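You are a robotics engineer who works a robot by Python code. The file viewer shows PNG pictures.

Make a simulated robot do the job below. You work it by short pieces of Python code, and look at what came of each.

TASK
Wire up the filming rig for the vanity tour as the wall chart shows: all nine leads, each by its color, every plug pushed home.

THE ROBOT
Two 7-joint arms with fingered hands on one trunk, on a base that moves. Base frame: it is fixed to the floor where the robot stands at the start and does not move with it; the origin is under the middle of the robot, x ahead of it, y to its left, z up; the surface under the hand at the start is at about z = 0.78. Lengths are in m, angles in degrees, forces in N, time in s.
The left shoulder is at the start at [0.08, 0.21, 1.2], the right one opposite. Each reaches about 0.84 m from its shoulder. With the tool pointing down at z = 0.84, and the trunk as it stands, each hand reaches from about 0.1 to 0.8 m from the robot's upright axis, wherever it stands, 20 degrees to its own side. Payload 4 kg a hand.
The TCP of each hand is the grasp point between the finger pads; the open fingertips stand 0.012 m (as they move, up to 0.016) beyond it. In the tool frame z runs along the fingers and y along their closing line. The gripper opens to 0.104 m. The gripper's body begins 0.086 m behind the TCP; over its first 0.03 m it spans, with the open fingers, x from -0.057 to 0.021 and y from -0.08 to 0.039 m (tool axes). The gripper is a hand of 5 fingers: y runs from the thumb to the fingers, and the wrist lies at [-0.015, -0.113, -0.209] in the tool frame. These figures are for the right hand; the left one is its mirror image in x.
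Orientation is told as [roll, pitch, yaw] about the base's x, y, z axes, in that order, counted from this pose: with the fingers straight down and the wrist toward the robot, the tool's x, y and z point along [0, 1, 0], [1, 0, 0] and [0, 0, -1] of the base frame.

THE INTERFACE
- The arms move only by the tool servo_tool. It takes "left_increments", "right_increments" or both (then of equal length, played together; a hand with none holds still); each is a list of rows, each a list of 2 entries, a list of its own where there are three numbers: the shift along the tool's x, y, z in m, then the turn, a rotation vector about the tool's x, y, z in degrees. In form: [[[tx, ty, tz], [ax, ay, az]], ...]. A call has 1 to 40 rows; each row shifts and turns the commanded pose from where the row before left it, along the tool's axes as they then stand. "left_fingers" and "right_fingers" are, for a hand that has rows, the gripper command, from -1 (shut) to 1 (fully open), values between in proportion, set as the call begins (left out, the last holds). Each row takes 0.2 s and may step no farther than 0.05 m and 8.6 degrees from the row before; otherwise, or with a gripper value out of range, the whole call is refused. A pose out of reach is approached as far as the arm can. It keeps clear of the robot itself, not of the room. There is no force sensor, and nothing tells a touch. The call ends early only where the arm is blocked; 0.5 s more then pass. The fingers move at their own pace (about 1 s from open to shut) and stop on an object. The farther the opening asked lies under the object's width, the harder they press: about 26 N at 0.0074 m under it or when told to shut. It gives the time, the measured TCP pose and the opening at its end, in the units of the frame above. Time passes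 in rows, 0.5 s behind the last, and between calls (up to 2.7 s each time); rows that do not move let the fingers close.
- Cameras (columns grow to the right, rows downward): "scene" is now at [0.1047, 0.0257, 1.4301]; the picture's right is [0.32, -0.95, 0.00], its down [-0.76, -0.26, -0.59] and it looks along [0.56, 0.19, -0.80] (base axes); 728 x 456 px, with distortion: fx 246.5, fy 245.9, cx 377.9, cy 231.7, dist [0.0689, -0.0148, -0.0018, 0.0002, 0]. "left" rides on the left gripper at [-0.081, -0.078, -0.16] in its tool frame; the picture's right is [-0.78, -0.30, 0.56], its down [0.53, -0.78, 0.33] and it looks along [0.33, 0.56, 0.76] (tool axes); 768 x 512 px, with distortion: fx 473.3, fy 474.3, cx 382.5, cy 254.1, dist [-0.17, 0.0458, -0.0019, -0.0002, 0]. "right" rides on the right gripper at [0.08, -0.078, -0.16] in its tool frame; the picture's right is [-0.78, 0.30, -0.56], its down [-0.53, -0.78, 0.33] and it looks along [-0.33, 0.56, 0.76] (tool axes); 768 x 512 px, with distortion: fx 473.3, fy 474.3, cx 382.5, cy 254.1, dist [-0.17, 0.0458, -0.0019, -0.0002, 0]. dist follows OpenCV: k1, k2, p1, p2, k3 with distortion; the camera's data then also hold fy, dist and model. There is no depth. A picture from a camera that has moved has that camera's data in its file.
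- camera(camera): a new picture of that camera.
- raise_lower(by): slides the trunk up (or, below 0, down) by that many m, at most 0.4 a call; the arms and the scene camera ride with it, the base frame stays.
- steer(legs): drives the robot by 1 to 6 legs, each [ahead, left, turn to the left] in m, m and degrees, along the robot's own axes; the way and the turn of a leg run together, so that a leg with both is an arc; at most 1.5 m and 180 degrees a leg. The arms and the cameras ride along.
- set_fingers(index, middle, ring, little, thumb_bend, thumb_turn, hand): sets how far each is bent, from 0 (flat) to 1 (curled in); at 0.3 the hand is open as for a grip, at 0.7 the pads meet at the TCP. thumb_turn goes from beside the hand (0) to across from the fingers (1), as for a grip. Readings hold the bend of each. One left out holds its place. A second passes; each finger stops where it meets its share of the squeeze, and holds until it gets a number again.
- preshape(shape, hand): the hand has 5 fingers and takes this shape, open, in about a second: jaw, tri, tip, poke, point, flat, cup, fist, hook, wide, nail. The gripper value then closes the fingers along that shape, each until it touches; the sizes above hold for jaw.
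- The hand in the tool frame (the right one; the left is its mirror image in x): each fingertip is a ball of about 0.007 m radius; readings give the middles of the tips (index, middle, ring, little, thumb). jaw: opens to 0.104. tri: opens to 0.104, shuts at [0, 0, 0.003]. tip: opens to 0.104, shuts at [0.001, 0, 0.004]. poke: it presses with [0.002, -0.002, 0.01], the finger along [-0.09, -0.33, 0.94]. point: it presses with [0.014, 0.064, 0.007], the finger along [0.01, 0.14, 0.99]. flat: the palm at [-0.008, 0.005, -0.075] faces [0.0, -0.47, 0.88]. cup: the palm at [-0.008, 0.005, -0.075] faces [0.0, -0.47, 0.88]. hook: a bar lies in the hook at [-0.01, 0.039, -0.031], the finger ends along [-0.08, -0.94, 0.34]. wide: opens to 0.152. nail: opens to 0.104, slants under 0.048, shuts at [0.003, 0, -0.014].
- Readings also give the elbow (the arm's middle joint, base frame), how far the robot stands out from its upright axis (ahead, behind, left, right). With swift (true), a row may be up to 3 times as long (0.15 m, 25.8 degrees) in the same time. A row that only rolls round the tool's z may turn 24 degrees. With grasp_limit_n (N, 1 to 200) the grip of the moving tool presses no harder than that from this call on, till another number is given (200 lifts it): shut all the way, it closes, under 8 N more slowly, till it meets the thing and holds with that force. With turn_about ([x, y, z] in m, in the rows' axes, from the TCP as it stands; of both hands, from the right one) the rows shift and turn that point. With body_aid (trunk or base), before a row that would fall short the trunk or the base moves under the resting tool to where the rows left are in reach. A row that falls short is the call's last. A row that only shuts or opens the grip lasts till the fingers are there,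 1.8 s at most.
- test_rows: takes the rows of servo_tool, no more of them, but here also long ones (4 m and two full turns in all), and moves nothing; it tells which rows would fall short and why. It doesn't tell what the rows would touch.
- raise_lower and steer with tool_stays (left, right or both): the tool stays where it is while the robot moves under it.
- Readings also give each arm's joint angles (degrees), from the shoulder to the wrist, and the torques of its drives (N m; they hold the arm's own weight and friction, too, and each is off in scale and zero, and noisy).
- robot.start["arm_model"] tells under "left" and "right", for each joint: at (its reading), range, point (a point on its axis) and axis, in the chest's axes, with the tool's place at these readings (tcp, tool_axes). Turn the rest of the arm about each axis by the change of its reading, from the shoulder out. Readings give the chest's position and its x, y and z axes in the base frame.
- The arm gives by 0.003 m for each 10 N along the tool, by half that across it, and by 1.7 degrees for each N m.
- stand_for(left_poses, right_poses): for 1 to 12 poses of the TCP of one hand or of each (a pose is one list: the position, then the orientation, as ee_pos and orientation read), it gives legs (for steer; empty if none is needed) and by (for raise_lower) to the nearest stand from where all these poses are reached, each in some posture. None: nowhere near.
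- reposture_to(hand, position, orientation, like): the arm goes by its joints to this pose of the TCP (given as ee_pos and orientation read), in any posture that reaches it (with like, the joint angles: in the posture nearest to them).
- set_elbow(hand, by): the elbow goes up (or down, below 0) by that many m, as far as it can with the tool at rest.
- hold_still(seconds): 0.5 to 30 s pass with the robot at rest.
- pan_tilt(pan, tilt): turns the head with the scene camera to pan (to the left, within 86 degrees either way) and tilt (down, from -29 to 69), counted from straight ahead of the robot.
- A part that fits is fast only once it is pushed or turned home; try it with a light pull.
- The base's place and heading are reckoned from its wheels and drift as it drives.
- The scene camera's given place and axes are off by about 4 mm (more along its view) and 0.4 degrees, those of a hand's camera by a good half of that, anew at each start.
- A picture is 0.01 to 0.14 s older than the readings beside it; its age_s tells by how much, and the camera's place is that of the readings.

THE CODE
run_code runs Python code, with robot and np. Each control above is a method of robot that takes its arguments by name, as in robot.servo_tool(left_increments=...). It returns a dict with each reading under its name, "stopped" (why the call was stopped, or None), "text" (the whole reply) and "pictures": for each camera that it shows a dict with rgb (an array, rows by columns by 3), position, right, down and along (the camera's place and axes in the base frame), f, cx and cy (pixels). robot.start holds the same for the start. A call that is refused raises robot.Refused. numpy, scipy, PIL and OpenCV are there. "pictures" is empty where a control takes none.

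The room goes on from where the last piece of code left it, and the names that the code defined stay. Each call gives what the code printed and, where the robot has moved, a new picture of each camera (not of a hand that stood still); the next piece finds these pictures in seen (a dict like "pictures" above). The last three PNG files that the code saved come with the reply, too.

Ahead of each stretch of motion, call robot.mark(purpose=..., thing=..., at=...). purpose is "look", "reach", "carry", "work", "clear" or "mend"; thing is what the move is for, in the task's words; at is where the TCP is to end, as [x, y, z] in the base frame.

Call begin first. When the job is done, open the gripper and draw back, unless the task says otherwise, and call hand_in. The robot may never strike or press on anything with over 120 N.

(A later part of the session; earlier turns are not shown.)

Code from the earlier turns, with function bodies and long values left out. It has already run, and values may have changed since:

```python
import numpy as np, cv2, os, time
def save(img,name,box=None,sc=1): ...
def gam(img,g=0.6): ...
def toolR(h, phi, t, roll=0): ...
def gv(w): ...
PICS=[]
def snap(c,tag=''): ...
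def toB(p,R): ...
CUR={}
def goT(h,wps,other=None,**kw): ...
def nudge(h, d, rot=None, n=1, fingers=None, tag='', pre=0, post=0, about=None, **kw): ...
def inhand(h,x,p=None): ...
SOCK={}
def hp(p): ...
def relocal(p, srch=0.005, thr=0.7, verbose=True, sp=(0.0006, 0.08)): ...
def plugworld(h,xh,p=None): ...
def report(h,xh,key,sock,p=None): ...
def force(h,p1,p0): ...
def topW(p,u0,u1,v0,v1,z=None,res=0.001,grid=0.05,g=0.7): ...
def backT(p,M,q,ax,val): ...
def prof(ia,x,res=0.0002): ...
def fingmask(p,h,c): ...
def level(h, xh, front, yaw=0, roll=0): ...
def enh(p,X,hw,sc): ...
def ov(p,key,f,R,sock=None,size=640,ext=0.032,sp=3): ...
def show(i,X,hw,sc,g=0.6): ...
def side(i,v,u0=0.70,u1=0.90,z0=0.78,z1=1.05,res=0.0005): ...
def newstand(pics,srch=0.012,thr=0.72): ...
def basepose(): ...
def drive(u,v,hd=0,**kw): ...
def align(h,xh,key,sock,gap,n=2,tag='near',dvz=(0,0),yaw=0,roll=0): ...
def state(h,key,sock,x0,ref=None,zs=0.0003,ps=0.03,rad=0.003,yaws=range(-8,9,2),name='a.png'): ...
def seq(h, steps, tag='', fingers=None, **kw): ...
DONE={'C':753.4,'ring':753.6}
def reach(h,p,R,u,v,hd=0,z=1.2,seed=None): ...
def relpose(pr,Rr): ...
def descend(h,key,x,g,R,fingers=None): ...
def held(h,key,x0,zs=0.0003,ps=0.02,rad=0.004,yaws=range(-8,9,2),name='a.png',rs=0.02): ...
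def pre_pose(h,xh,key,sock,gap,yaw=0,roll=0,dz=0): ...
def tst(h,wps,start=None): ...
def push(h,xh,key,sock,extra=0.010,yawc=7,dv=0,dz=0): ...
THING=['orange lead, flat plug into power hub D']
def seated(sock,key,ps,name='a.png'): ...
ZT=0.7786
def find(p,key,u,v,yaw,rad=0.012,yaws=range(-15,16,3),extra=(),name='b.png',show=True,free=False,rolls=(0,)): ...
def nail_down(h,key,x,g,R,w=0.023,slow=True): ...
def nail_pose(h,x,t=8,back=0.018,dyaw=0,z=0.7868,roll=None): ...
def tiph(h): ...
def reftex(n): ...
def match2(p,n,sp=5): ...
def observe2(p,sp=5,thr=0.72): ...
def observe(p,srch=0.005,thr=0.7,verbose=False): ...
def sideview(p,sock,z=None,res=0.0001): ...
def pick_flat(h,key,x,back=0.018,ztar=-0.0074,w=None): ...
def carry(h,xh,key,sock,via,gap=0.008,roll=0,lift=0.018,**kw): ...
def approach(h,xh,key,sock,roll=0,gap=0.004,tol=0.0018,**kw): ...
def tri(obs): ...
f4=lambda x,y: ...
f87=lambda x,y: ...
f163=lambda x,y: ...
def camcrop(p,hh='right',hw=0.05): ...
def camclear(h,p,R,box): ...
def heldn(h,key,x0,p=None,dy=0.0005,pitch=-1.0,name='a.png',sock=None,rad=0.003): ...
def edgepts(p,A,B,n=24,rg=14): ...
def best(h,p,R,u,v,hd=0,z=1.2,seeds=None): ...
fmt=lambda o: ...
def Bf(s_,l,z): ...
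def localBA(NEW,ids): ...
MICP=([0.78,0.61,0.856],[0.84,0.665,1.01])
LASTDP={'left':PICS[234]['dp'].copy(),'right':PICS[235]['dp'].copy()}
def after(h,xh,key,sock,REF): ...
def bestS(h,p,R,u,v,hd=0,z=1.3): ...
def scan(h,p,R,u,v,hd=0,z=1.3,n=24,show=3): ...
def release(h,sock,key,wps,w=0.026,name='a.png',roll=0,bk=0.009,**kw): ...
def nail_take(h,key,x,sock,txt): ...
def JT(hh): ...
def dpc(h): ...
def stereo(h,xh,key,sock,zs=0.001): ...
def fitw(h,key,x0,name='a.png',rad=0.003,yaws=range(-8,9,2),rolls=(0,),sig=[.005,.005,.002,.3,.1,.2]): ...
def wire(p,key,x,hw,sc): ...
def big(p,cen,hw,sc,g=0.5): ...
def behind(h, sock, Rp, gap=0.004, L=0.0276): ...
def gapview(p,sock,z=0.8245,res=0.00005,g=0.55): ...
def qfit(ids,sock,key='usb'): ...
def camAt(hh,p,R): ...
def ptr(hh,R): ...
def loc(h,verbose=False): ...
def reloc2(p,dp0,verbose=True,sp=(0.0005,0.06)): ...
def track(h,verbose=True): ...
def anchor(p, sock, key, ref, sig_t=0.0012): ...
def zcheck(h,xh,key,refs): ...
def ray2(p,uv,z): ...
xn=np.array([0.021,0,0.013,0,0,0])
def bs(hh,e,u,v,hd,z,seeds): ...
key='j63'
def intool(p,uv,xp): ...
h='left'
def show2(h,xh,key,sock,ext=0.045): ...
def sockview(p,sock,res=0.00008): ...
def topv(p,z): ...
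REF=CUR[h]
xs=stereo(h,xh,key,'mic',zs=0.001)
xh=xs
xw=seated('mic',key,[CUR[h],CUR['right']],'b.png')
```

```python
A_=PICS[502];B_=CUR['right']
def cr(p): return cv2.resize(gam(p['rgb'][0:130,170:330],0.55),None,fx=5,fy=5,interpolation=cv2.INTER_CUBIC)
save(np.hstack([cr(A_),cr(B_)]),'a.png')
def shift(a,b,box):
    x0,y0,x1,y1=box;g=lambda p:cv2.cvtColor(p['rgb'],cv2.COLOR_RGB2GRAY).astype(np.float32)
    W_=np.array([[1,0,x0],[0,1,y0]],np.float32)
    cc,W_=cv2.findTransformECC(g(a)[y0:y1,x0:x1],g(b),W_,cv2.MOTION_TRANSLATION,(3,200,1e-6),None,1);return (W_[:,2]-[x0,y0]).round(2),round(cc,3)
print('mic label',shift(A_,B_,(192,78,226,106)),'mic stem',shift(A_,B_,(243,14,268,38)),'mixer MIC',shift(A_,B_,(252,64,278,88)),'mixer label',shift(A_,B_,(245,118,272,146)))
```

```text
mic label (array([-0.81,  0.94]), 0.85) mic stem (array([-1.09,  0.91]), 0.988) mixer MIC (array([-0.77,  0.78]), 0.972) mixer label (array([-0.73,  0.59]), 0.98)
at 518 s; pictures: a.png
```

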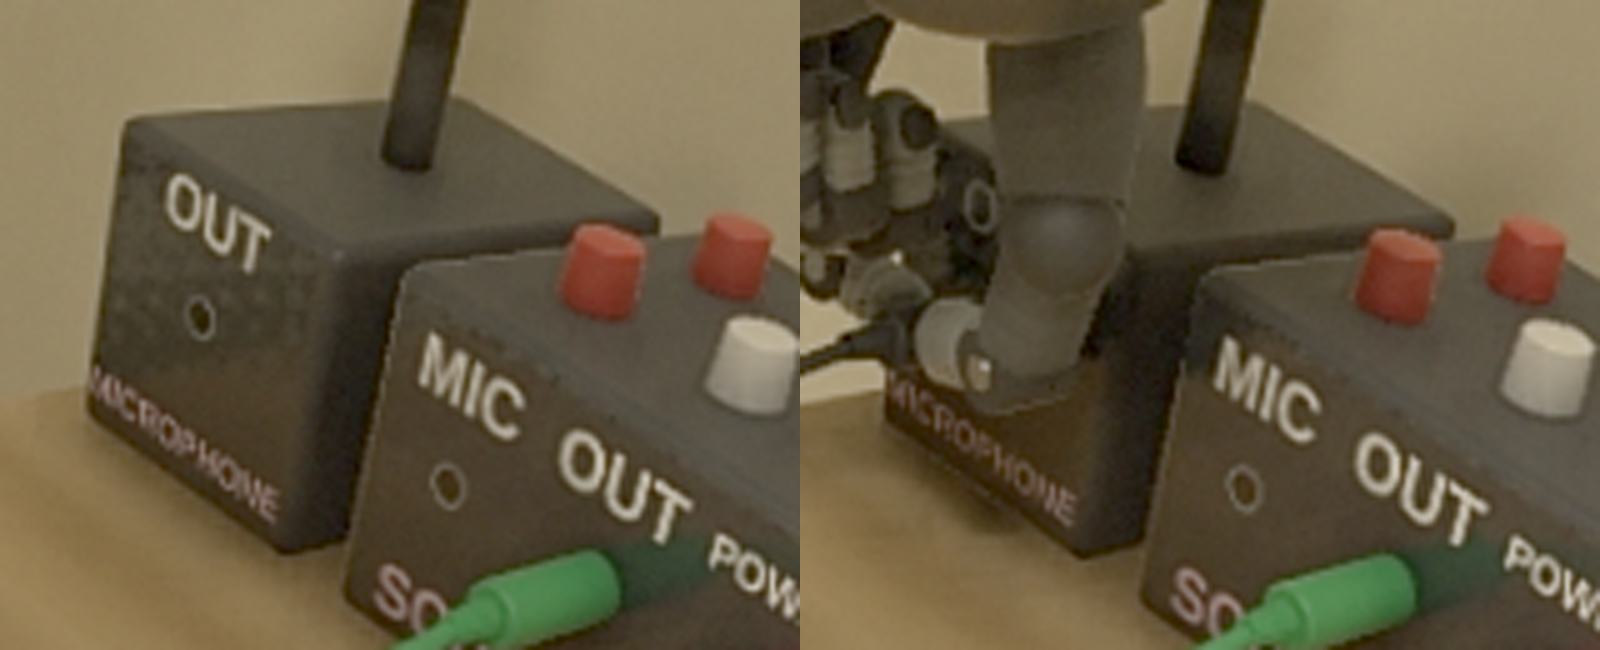

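```python
seq(h,[([-0.0112,0,0.0005],[0,0,-0.7],3,SOCK['mic'])],tag='pull');loc(h);relocal(CUR['right'],verbose=False);force(h,CUR[h],REF)
xw=seated('mic',key,[CUR[h],CUR['right']],'b.png');save(topv(CUR[h],0.8485),'c.png')
s=snap('scene','plan');relocal(s,verbose=False)
save(topW(s,0.36,0.62,0.40,0.70,res=0.0005),'a.png')
```

```text
[left 523] asked [-11.2   0.2   0.5] moved [-0.7  0.5  1.6] turn [ 0.1 -0.5 -0.9] at [0.7334 0.6365 0.8091] w 0.0049 t 518.7
force on plug (u,v,z) [-2.  -0.4  1.7] resid [-0.14  1.43 -0.43 -0.85  0.22 -0.01 -0.05]
j63 pos [753.8 636.2 818.2] ypr [1.3 0.1 0. ] sd [0.23 0.29 0.28] [0.8 1.1 0. ] med|e| [0.3, 0.29] n [26, 11]
SEATED mic 753.8 labels [0, 8]
at 519 s; pictures: scene, b.png, c.png, a.png
```

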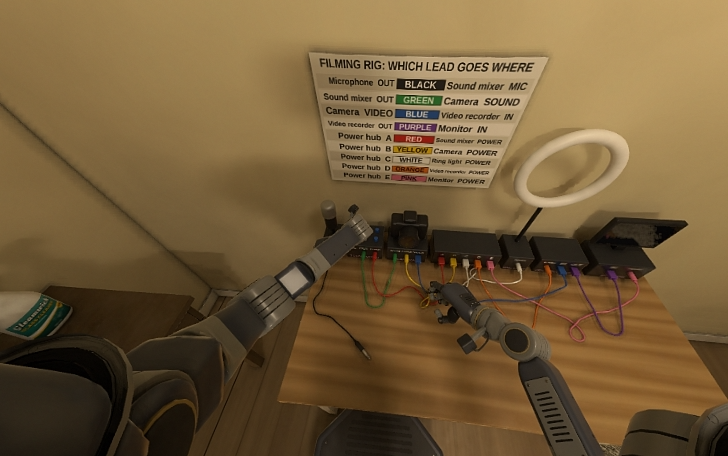

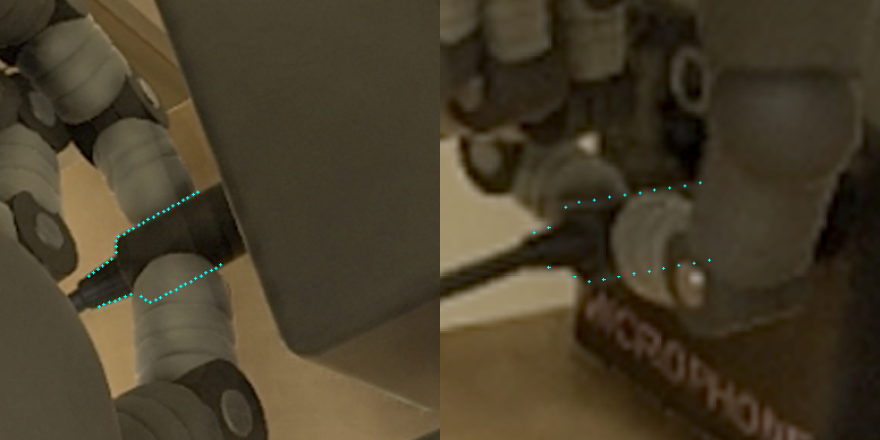

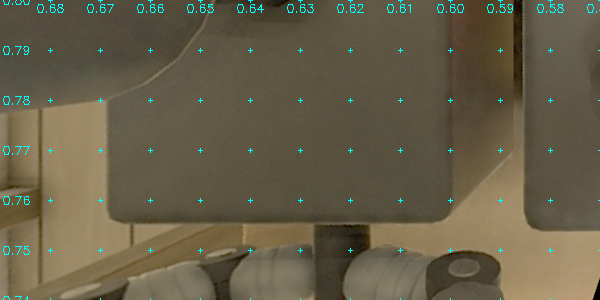

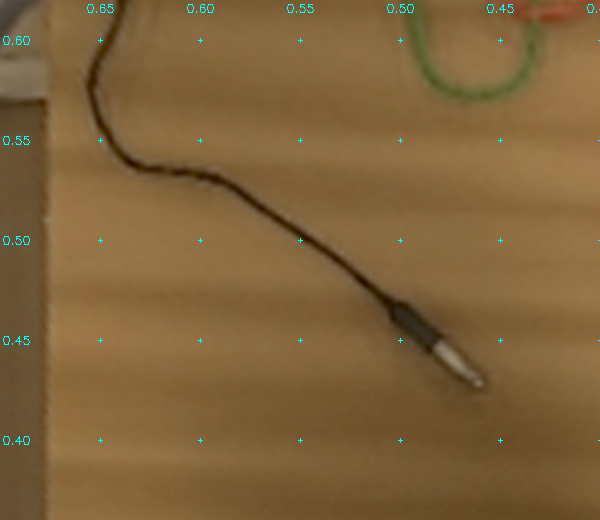

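```python
THING[0]='black lead, second plug into Mixer MIC';sock='mixM'
x=np.array([0.447,0.482,ZT+0.0063,np.radians(-135),0,0])
g,R=nail_pose(h,x,back=0.019,z=0.7870)
p,R0=hp(CUR[h])
W=[(p+[0.0005,0,0.0003],R0,0.0003),(p+[-0.010,0,0.028],R0,0.012),(np.array([0.64,0.61,0.865]),toolR(h,-35,10,2)),(np.array([0.53,0.545,0.85]),toolR(h,-100,9,2)),(g+[0,0,0.04],R)]
print(tst(h,W+[(g,R)]))
robot.mark(purpose="reach",thing='black lead, second plug',at=toB(g,R)[0].tolist())
goT(h,W,fingers=gv(0.023),tag='hover')
LASTDP[h]=np.zeros(6);print(loc(h,True));relocal(CUR['right'],verbose=False)
x=find(CUR[h],key,0.447,0.482,-135,rad=0.010)
im=qfit([CUR['right']['id']],'mic','j63');save(im,'a.png')
```

```text
(25, True, 'every row is in reach')
[left 526] rows 24 err mm [-2.8  0.7  0.4] deg 0.39 at [0.4581 0.4957 0.8131] w 0.0236 q [66, 57, -142, 105, 12, -24, 48] elb [0.33 0.87 1.14] t 525.5
pic 526 left labels 7 shift mm [-0.6  0.2 -0.6] rot [-0.04  0.07 -0.04] res 0.34
7
j63 pos [443.2 484.9 784.9] ypr [-130.6   -0.     0. ] sd [0.15 0.13 0.29] [0.4 0.8 0. ] med|e| [0.12] n [158]
[527] mic j63 pos [754.3 636.1 818.2] ypr [ 1.6 -0.8 -0. ] sd [1.39 1.26 0.29] [3.6 2.1 0. ] med|e| [0.35] n [26]
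at 525 s; pictures: scene, left, b.png, a.png
```

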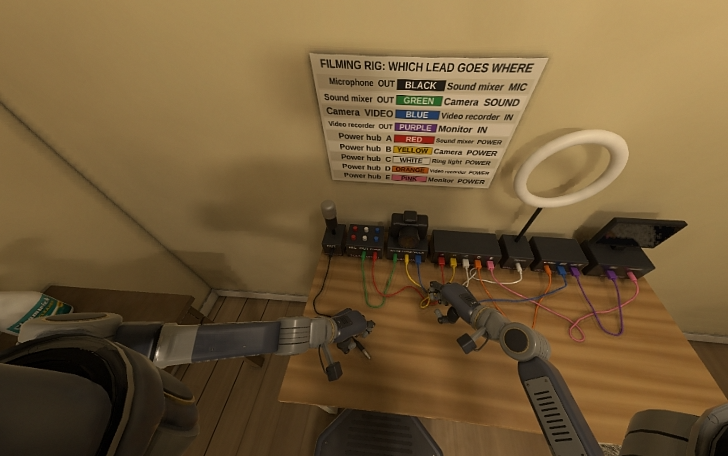

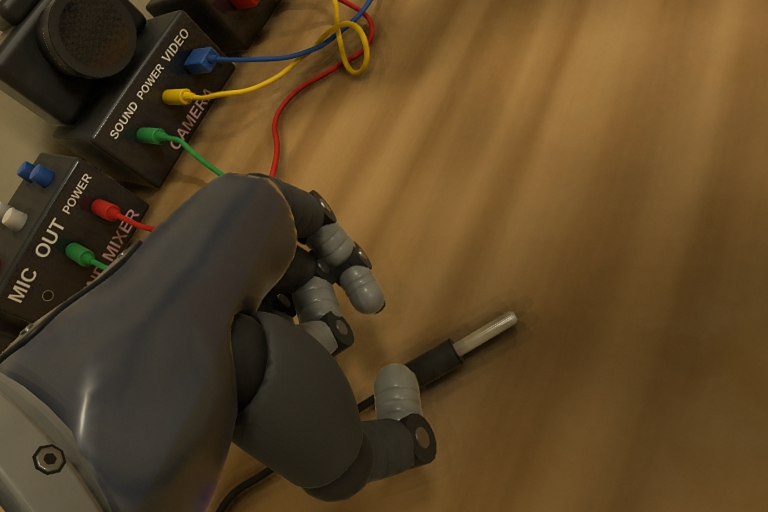

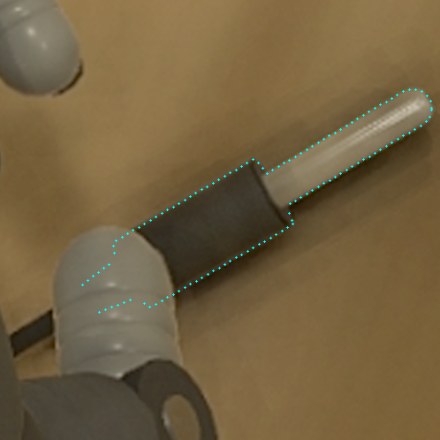

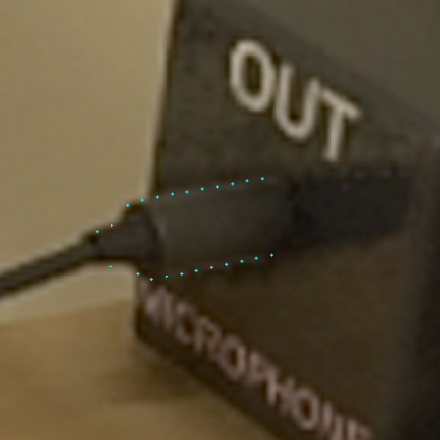

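```python
DONE['mic']=753.8
g,R=nail_pose(h,x,back=0.019,z=0.7870);ro=-12
e=level(h,xn,SOCK['mixM']+[-0.044,0,0],0,ro);e2=level(h,xn,SOCK['mixM']+[0.012,0,0],0,ro)
VIA=[(np.array([0.50,0.51,0.835]),toolR(h,-95,8,0)),(np.array([0.58,0.55,0.85]),toolR(h,-40,8,-5)),(np.array([0.655,0.563,0.83]),toolR(h,-5,8,ro))]
print(tst(h,[(g,R),(g+[0,0,0.025],R)]+VIA+[e,e2]))
x,xh=nail_down(h,key,x,g,R,slow=False)
x=find(CUR[h],key,x[0],x[1],-131,rad=0.004,show=False);print((inhand(h,x)[:3]*1e3).round(1));force(h,CUR[h],PICS[526]);
```

```text
(22, True, 'every row is in reach')
[left 528] rows 5 err mm [-1.3 -0.  -0.2] deg 0.53 at [0.4548 0.4989 0.7725] w 0.0237 q [74, 49, -145, 99, 4, -22, 47] elb [0.29 0.86 1.11] t 526.8
j63 pos [442.9 485.2 785. ] ypr [-130.7   -0.5    0. ] sd [0.18 0.12 0.28] [0.5 1.  0. ] med|e| [0.2] n [210]
in hand [17.8 -0.3 11.4] [ 0.2 -0.6 -3.1] tips [[-2.0, 18.6, -14.5], [-1.9, -19.1, -15.3]] tq [-0.19, 5.98, 1.62, 3.77, -0.11, 0.62, -0.22] z 0.7736
tip heights [np.float64(0.7892), np.float64(0.788)]
j63 pos [442.9 485.1 784.9] ypr [-130.5   -0.2    0. ] sd [0.17 0.12 0.28] [0.4 0.8 0. ] med|e| [0.19] n [208]
[17.8 -0.3 11.4]
force on plug (u,v,z) [ 1.3 -4.1 -6.6] resid [ 0.17 -0.1  -0.01 -0.   -0.01 -0.01  0.03]
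at 527 s; pictures: scene, left, a.png
```

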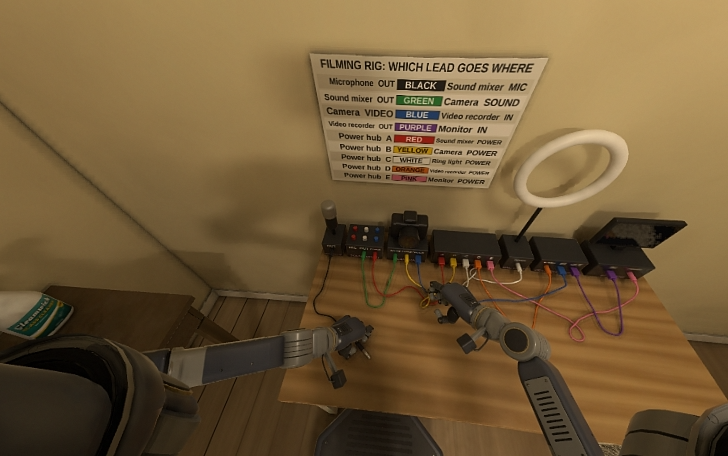

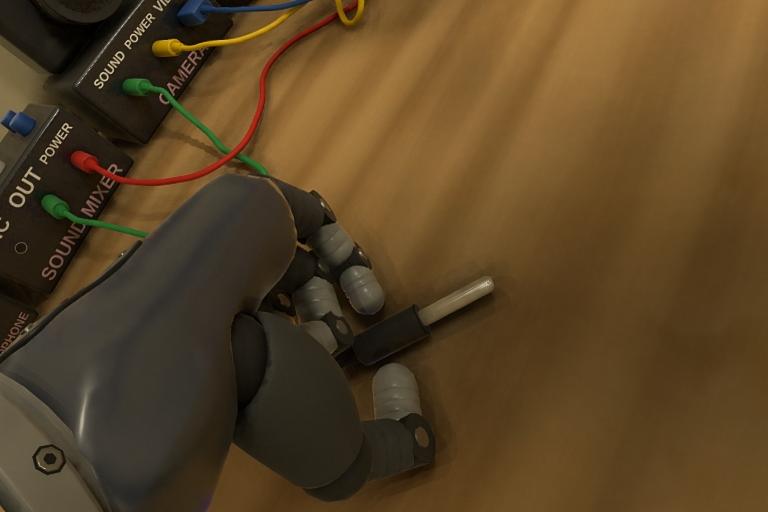

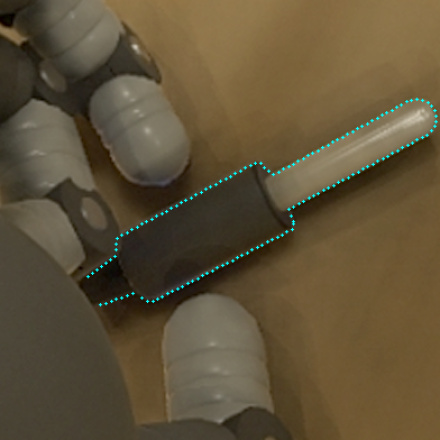

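```python
d_=np.array([np.cos(x[3]),np.sin(x[3]),0])
nudge(h,-0.003*d_+[0,0,-0.0003],tag='at');loc(h)
x=find(CUR[h],key,x[0],x[1],-130.5,rad=0.003,show=False);print((inhand(h,x)[:3]*1e3).round(1));tiph(h)
xh=nail_take(h,key,x,'mixM','black lead, second plug to Mixer MIC')
```

```text
[left 530] moved mm [1.  0.5 1.8] turn [-0.2  0.  -0.1] at [0.4558 0.4994 0.7743] w 0.0237 tq [0.17, 6.76, 2.3, 3.29, -0.26, 0.29, -0.31] t 527.3
j63 pos [442.5 485.3 785. ] ypr [-130.5   -0.1    0. ] sd [0.16 0.1  0.27] [0.4 0.7 0. ] med|e| [0.17] n [211]
[19.1 -0.  11. ]
tip heights [0.7896, 0.7887] [0.17, 6.76, 2.3, 3.29, -0.26, 0.29, -0.31]
[left 532] w 0.0089 tips [[-4.9, 10.1, -12.9], [-2.3, -13.1, -16.0]] at [0.458  0.5012 0.7717] tq [0.15, 6.73, 2.09, 4.38, -0.13, 0.62, -0.26] t 528.8
tip heights [0.7857, 0.7872] [0.15, 6.73, 2.09, 4.38, -0.13, 0.62, -0.26]
j63 pos [20.6 -2.1 12.7] ypr [-0.8 -0.8 -3.1] sd [0.15 0.14 0.28] [0.5 1.  0. ] med|e| [0.2] n [181]
   tips [[-4.9, 10.1, -12.9], [-2.3, -13.1, -16.0]]
[left 534] moved mm [-0.1 -1.  24.4] turn [-0. -0. -0.] at [0.458  0.5002 0.7961] w 0.0084 tq [-0.46, 6.39, 2.48, 4.62, -0.16, 0.71, -0.22] t 529.8
[left 536] w 0.0074 tips [[-4.1, 9.5, -13.3], [-2.7, -12.0, -17.4]] at [0.4578 0.5001 0.7959] tq [0.09, 5.99, 2.21, 4.81, -0.23, 0.67, -0.22] t 530.5
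j63 pos [20.4 -1.8 13. ] ypr [-0.9 -1.  -3.1] sd [0.09 0.06 0.1 ] [0.2 0.2 0. ] med|e| [0.18] n [178]
  pinch at [ 1.2 -1.5 12.6] tips mid [ 1.2 -1.3 15.7]
at 530 s; pictures: scene, left, a.png
```

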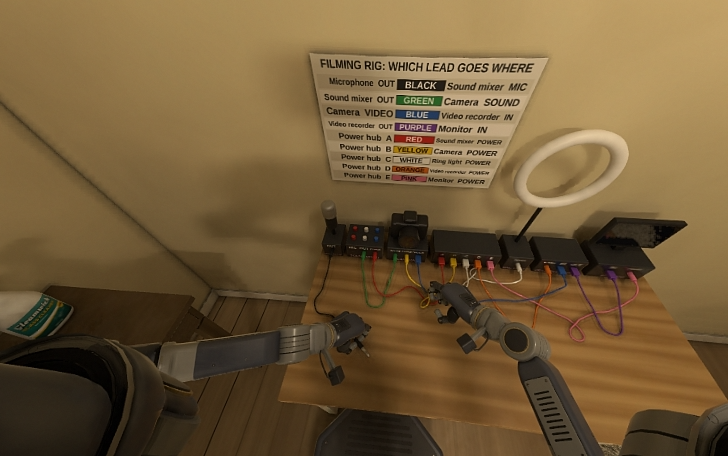

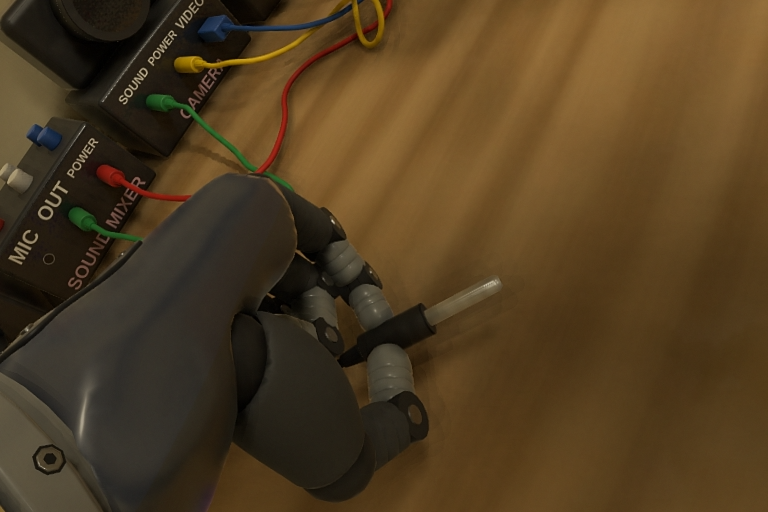

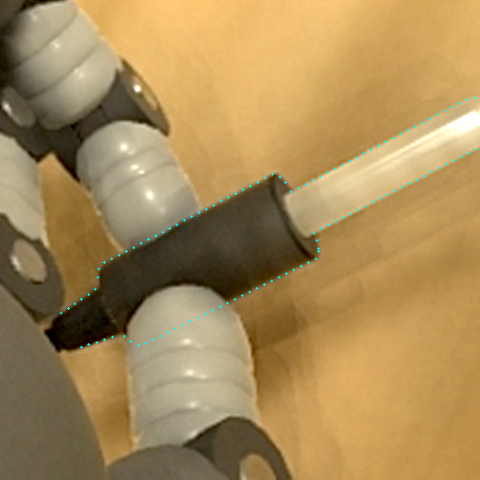

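```python
e=pre_pose(h,xh,key,'mixM',0.014,roll=ro);e2=pre_pose(h,xh,key,'mixM',-0.042,roll=ro)
print(tst(h,VIA+[e,e2]))
goT(h,VIA+[e+(0.02,)],tag='pre')
LASTDP[h]=np.zeros(6);print(loc(h,True),dpc(h));print(loc('right',True))
qfit([CUR[h]['id']],'mixO','j35');qfit([CUR[h]['id']],'mixP','bar')
xh=heldn(h,key,xh,dy=0.0003,sock='mixM',name=None)
xs=stereo(h,xh,key,'mixM',zs=0.002);show2(h,xs,key,'mixM')
```

```text
(21, True, 'every row is in reach')
[left 538] rows 21 err mm [ 1.1  0.9 -0.2] deg 0.37 at [0.6905 0.5606 0.8055] w 0.005 q [6, 38, -51, 55, 6, -92, 129] elb [0.41 0.66 1.06] t 536.3
pic 538 no labels
pic 538 no labels
0 [0. 0. 0.]
pic 539 right labels 7 shift mm [-0.  -0.4 -0.3] rot [-0.04  0.03  0.02] res 0.24
7
[538] mixO j35 pos [753.3 519.6 818.1] ypr [-0.3 -7.8  0. ] sd [0.16 0.05 0.28] [0.2 1.7 0. ] med|e| [0.24] n [150]
[538] mixP bar pos [753.7 479.5 818.5] ypr [-2.  -0.5  0. ] sd [0.14 0.09 0.3 ] [0.6 2.7 0. ] med|e| [0.04] n [62]
j63 pos [20.7 -3.1 13.6] ypr [-2.4 -1.  -3.1] sd [0.1  0.06 0.1 ] [0.2 0.2 0. ] med|e| [0.14] n [181]
  pinch at [ 1.5 -2.3 13.3] tips mid [ 1.4 -2.1 15.2]
tip-socket mm [-12.6  -0.8   1. ] front gap 42.5 ypr [ -1.2  -0.4 -14.9]
j63 pos [20.5 -2.7 12.7] ypr [-2.6 -1.6 -3.1] sd [0.12 0.28 0.61] [0.6 1.4 0. ] med|e| [0.14, 0.31] n [179, 11]
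tip-socket mm [-12.8  -0.6   0.3] front gap 42.8 ypr [ -1.3  -1.  -14.9]
at 536 s; pictures: scene, left, a.png
```

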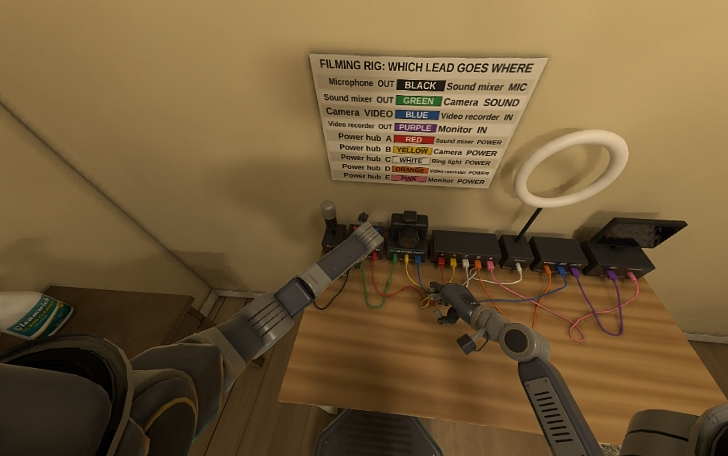

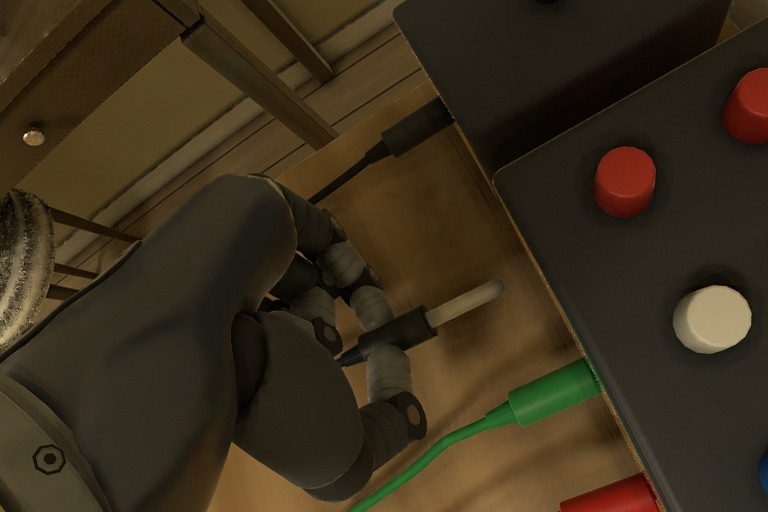

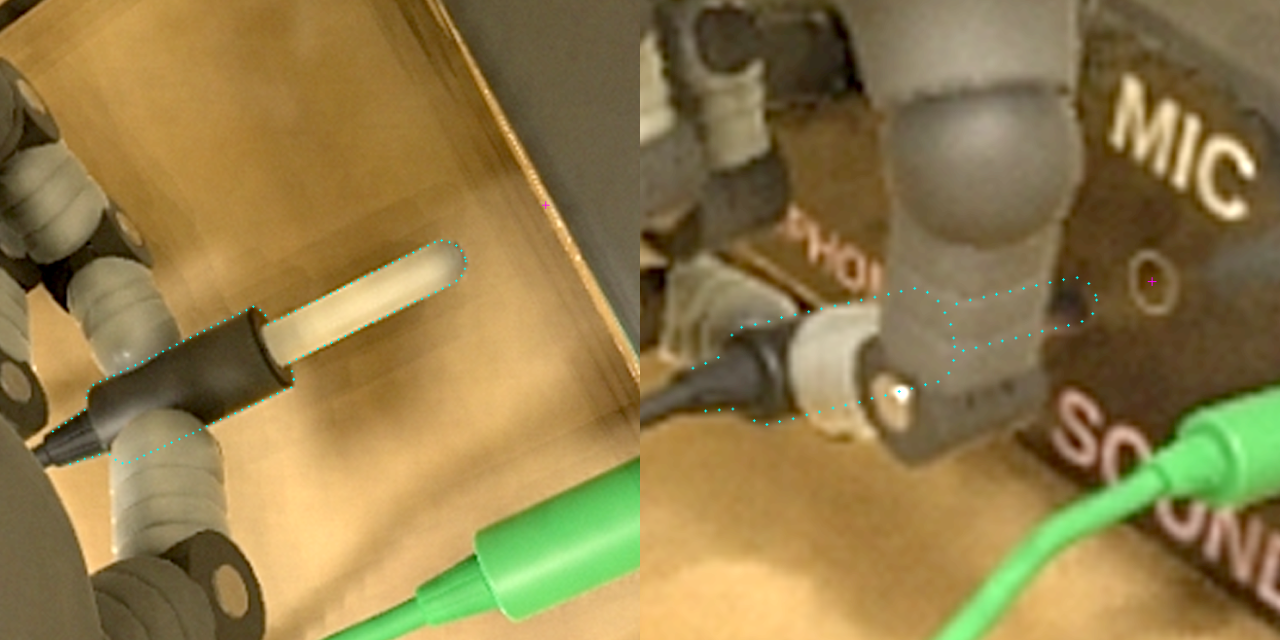

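```python
im=qfit([CUR[h]['id']],'mic','j63');save(np.hstack([gapview(CUR[h],'mic',z=0.8235),gapview(CUR[h],'mixO',z=0.8245),gapview(CUR[h],'mixP',z=0.8245)]),'b.png')
xh=xs;f,Rp_=plugworld(h,xh);tip=f+Rp_[:,0]*0.030
robot.mark(purpose="work",thing=THING[0],at=toB(hp(CUR[h])[0]+[0.043,0,0],np.eye(3))[0].tolist())
REF=CUR[h]
seq(h,[([0.009,-0.0002,0.0001],[0,0.5,1.3],2,tip),([0.013,0,0],None,4)],tag='enter');loc(h);relocal(CUR['right'],verbose=False);force(h,CUR[h],REF)
qfit([CUR[h]['id']],'mixO','j35')
xs=stereo(h,xh,key,'mixM',zs=0.001);show2(h,xs,key,'mixM')
```

```text
[538] mic j63 pos [753.5 635.1 817.9] ypr [-2.2 -4.7  0. ] sd [0.17 0.22 0.29] [1.4 2.  0. ] med|e| [0.31] n [120]
[left 540] asked [21.9 -1.4  0.5] moved [22.7 -0.4  1. ] turn [-0.1  0.7  1. ] at [0.7132 0.5602 0.8065] w 0.005 t 537.8
force on plug (u,v,z) [-0.3 -0.3  1.8] resid [ 0.02  0.46 -0.27 -0.25  0.09 -0.02  0.05]
[540] mixO j35 pos [754.4 520.5 818.2] ypr [-0.1 -8.2  0. ] sd [0.32 0.14 0.29] [0.4 1.9 0. ] med|e| [0.38] n [108]
j63 pos [20.3 -2.6 12.2] ypr [-3.3 -1.8 -3.1] sd [0.17 0.28 0.62] [0.7 1.6 0. ] med|e| [0.17, 0.81] n [122, 11]
tip-socket mm [ 9.8 -0.5  0.3] front gap 20.2 ypr [ -0.9  -0.7 -15. ]
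at 538 s; pictures: scene, left, b.png, a.png
```

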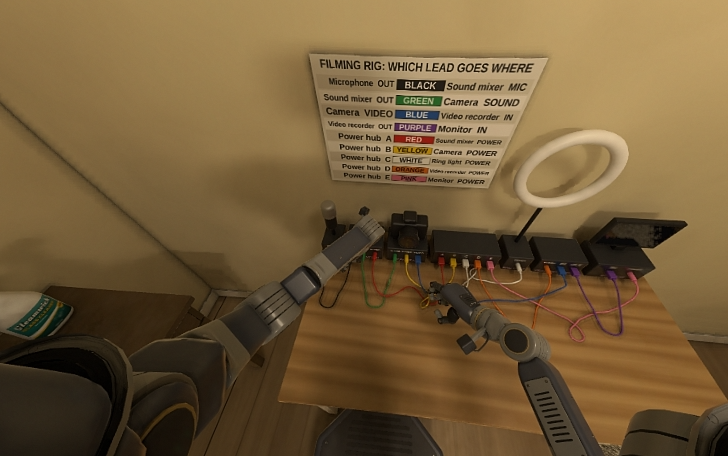

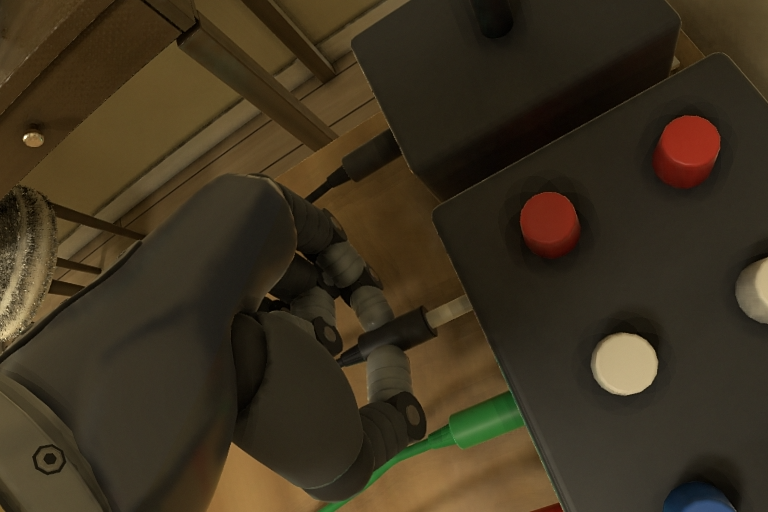

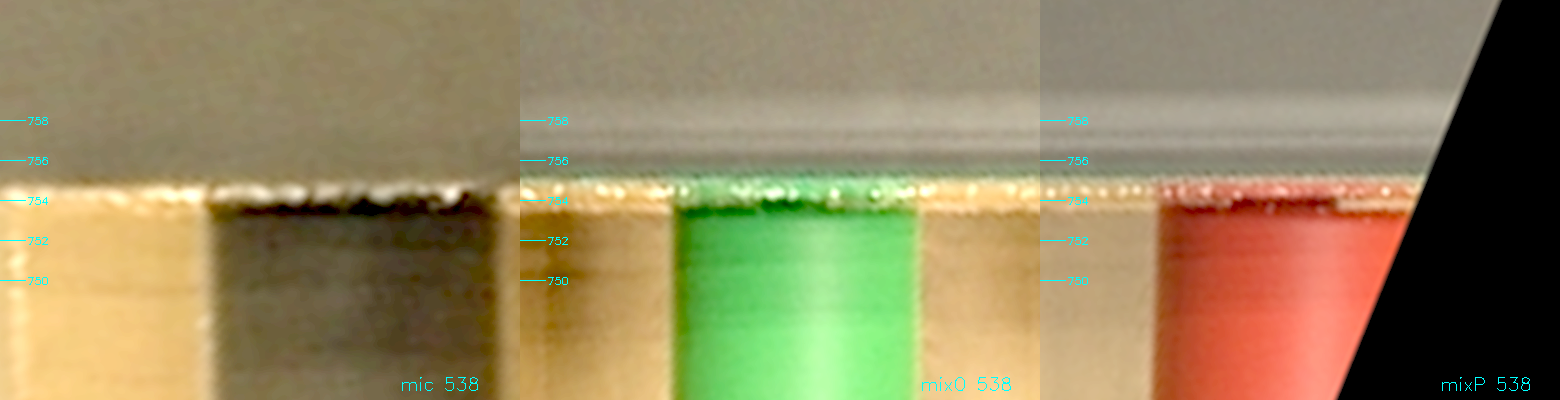

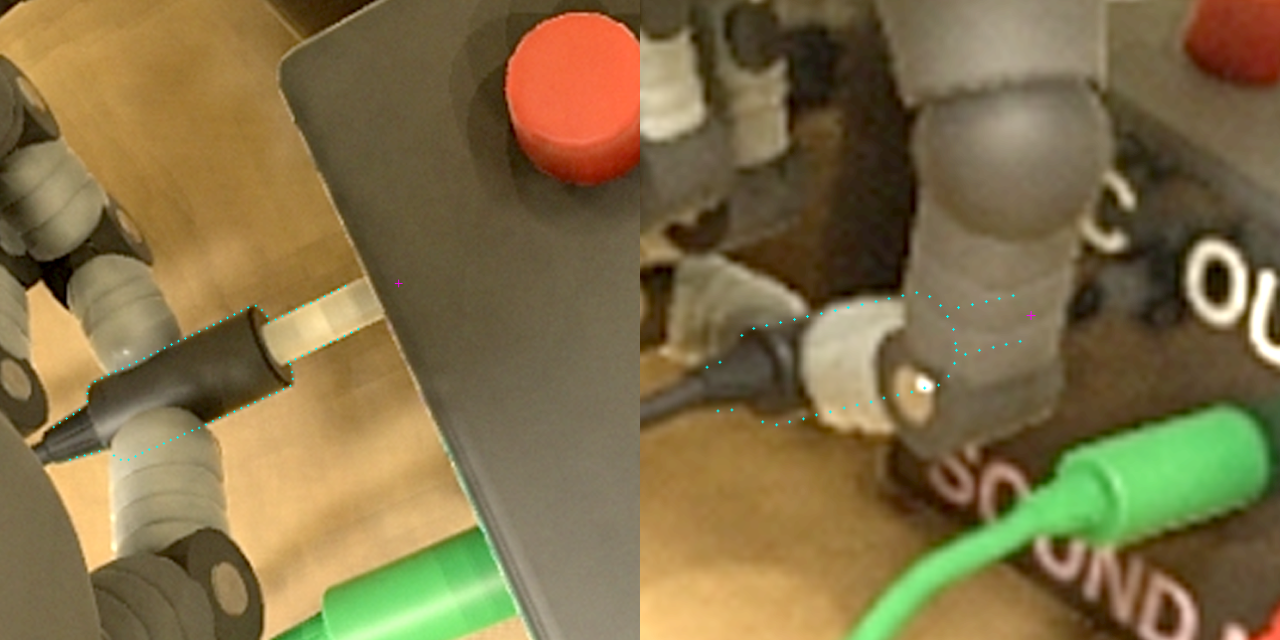

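```python
xh=xs
seq(h,[([0.015,0,0],[0,0,0.5],3,SOCK['mixM']),([0.015,0,0],[0,0,0.7],4,SOCK['mixM'])],tag='push');loc(h);relocal(CUR['right'],verbose=False);force(h,CUR[h],REF)
report(h,xh,key,'mixM');qfit([CUR[h]['id']],'mixO','j35');qfit([CUR[h]['id']],'mic','j63')
xw=seated('mixM',key,[CUR[h],CUR['right']],'b.png');show2(h,inhand(h,xw),key,'mixM')
```

```text
[left 542] asked [30.  -0.7  0. ] moved [23.1 -2.2 -0.3] turn [0.1 0.1 1.8] at [0.7363 0.558  0.8062] w 0.0053 t 539.6
force on plug (u,v,z) [12.7 -0.6 -1.4] resid [-0.55  1.42 -0.75 -1.17  0.13  0.   -0.08]
tip-socket mm [32.9 -1.1  0. ] front gap -2.9 ypr [  0.9  -0.6 -15. ]
[542] mixO j35 pos [754.2 519.2 818.5] ypr [-0.4 -0.2 -0. ] sd [0.58 0.26 0.3 ] [0.7 2.8 0. ] med|e| [0.14] n [32]
[542] mic j63 pos [753.4 634.1 818.1] ypr [-2.1 -3.   0. ] sd [0.53 0.43 0.3 ] [1.6 2.3 0. ] med|e| [0.32] n [52]
j63 pos [753.9 560.7 818.2] ypr [ 3.  -0.7  0. ] sd [0.34 0.29 0.3 ] [0.8 1.5 0. ] med|e| [0.64, 0.3] n [24, 4]
SEATED mixM 753.9 labels [0, 6]
at 540 s; pictures: scene, left, b.png, a.png
```

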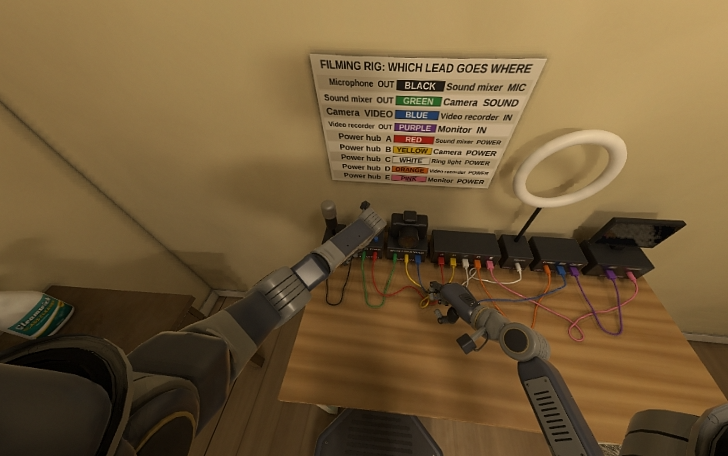

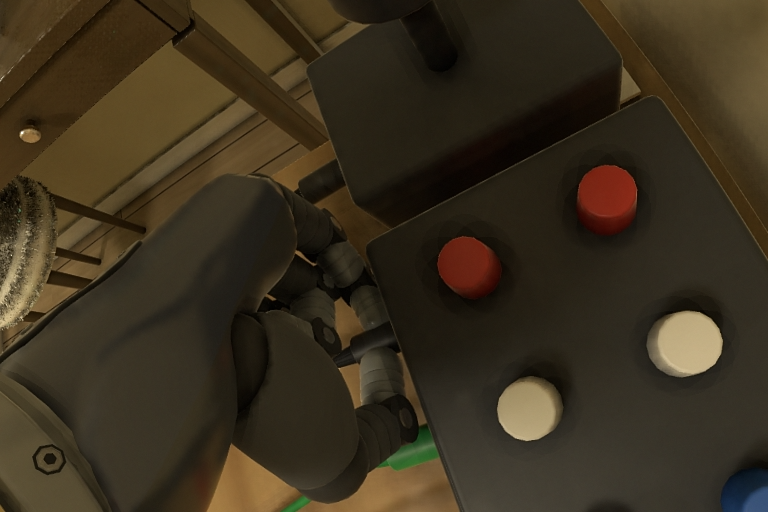

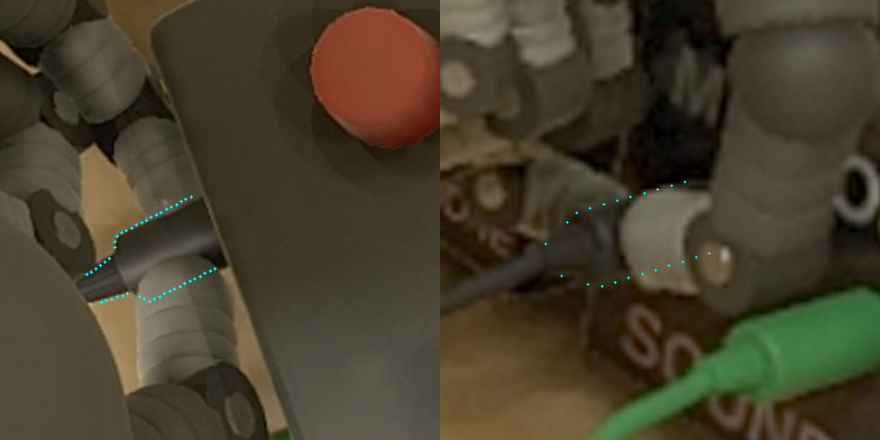

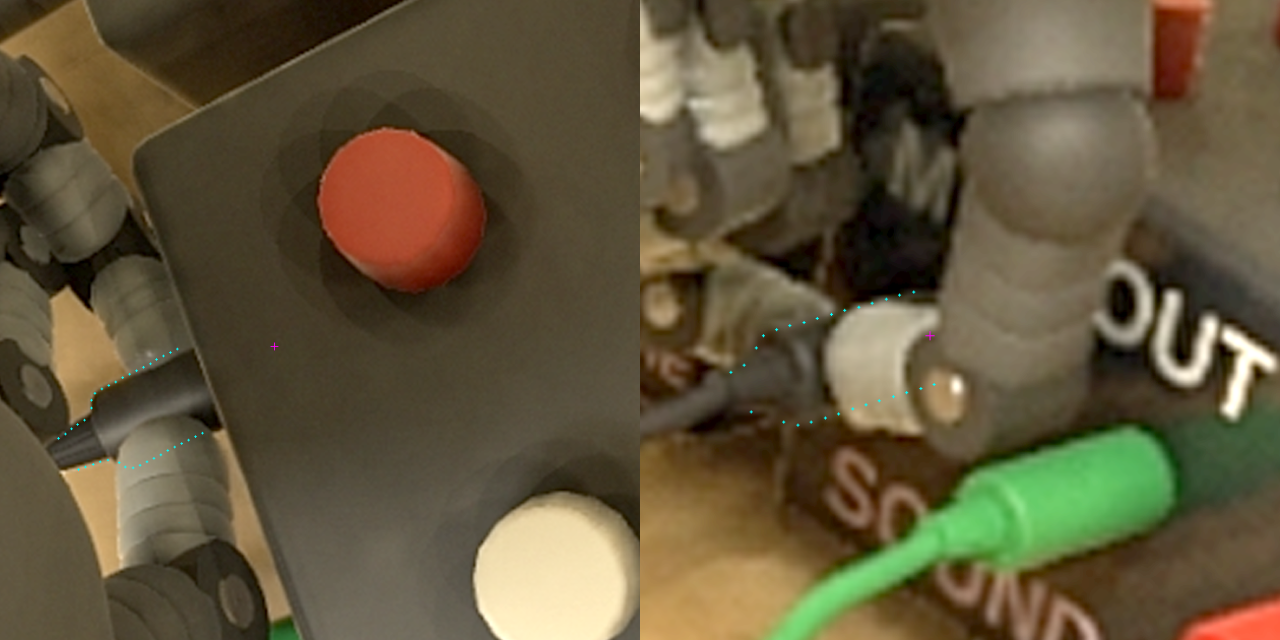

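```python
seq(h,[([-0.0108,0,0.0003],[0,0,-1.0],3,SOCK['mixM'])],tag='pull');loc(h);relocal(CUR['right'],verbose=False);force(h,CUR[h],REF)
qfit([CUR[h]['id']],'mixO','j35');qfit([CUR[h]['id']],'mic','j63');im=qfit([CUR[h]['id']],'mixM','j63');save(im,'a.png')
```

```text
[left 544] asked [-10.8   0.3   0.3] moved [-2.2  1.5 -0.3] turn [ 0.1 -0.3 -1.1] at [0.7341 0.5595 0.8059] w 0.005 t 540.6
force on plug (u,v,z) [-6.2 -0.5  2.8] resid [-0.1   0.85 -0.63 -0.54  0.15 -0.02  0.06]
[544] mixO j35 pos [752.9 520.8 818.5] ypr [-0.6 -0.2  0. ] sd [3.23 0.28 0.3 ] [1.  2.8 0. ] med|e| [0.06] n [24]
[544] mic j63 pos [753.9 635.  818.1] ypr [-3.  -3.7  0. ] sd [0.47 0.4  0.3 ] [1.7 2.3 0. ] med|e| [0.28] n [57]
[544] mixM j63 pos [754.4 560.1 818.3] ypr [-0.4 -0.2 -0. ] sd [0.44 0.9  0.3 ] [1.7 2.6 0. ] med|e| [0.18] n [26]
at 541 s; pictures: scene, a.png
```

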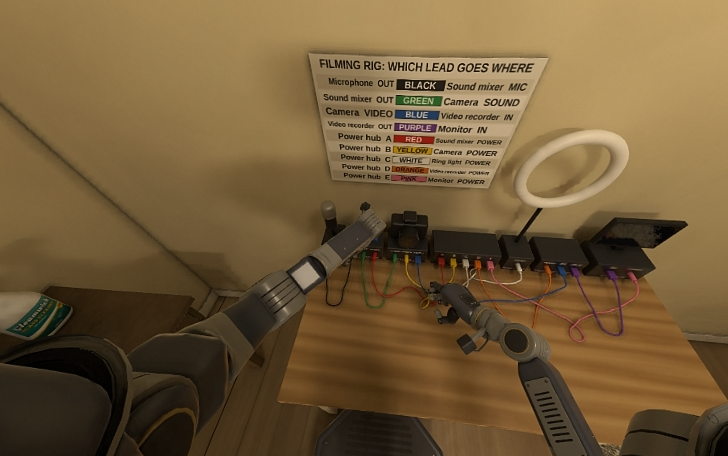

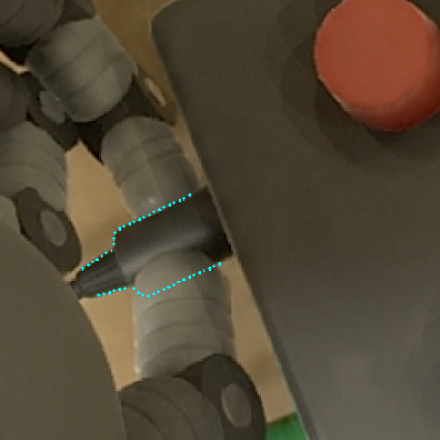

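```python
p,R0=hp(CUR[h]);up=np.array([0,-np.sin(np.radians(ro)),np.cos(np.radians(ro))])
Pe=np.array([0.685,0.565,0.865]);Re=toolR(h,0,16,-6)
W=[(p+[0.002,0,0]+0.0003*up,R0,0.0008),(p+[-0.008,0,0]+0.028*up,R0,0.012),(Pe,Re,0.025)]
robot.mark(purpose="clear",thing='black lead, second plug',at=toB(Pe,Re)[0].tolist())
goT(h,W,fingers=gv(0.022),tag='off');print(loc(h,True));relocal(CUR['right'],verbose=False)
for s_,k_ in (('mic','j63'),('mixM','j63'),('mixO','j35'),('mixP','bar')): qfit([CUR[h]['id']],s_,k_)
save(np.vstack([np.hstack([gapview(CUR[h],s_,z=0.824) for s_ in ('mic','mixM')]),np.hstack([gapview(CUR[h],s_,z=0.8245) for s_ in ('mixO','mixP')])]),'b.png')
```

```text
[left 546] rows 9 err mm [-2.4  1.1  2.1] deg 0.47 at [0.6826 0.5661 0.8671] w 0.0221 q [11, 35, -57, 71, -4, -102, 133] elb [0.39 0.68 1.05] t 542.7
pic 546 left labels 4 shift mm [-0.8 -0.6 -0.8] rot [-0.02 -0.04  0.03] res {'mixM': 0.5, 'mixO': 0.1, 'mixX': 0.3, 'micO': 0.1}
4
[546] mic j63 pos [753.8 635.7 818.1] ypr [-0.5 -2.1 -0. ] sd [0.32 0.23 0.3 ] [1.5 2.6 0. ] med|e| [0.36] n [91]
[546] mixM j63 pos [753.5 560.6 818.2] ypr [-0.3 -3.4  0. ] sd [0.15 0.11 0.3 ] [0.4 1.5 0. ] med|e| [0.18] n [114]
[546] mixO j35 pos [753.3 520.4 818.4] ypr [ 0.2 -2.6 -0. ] sd [0.11 0.08 0.29] [0.3 1.1 0. ] med|e| [0.23] n [135]
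[546] mixP bar pos [753.3 480.7 818.4] ypr [-1.6 -2.4 -0. ] sd [0.12 0.08 0.29] [0.3 1.2 0. ] med|e| [0.17] n [115]
at 543 s; pictures: scene, left, b.png
```

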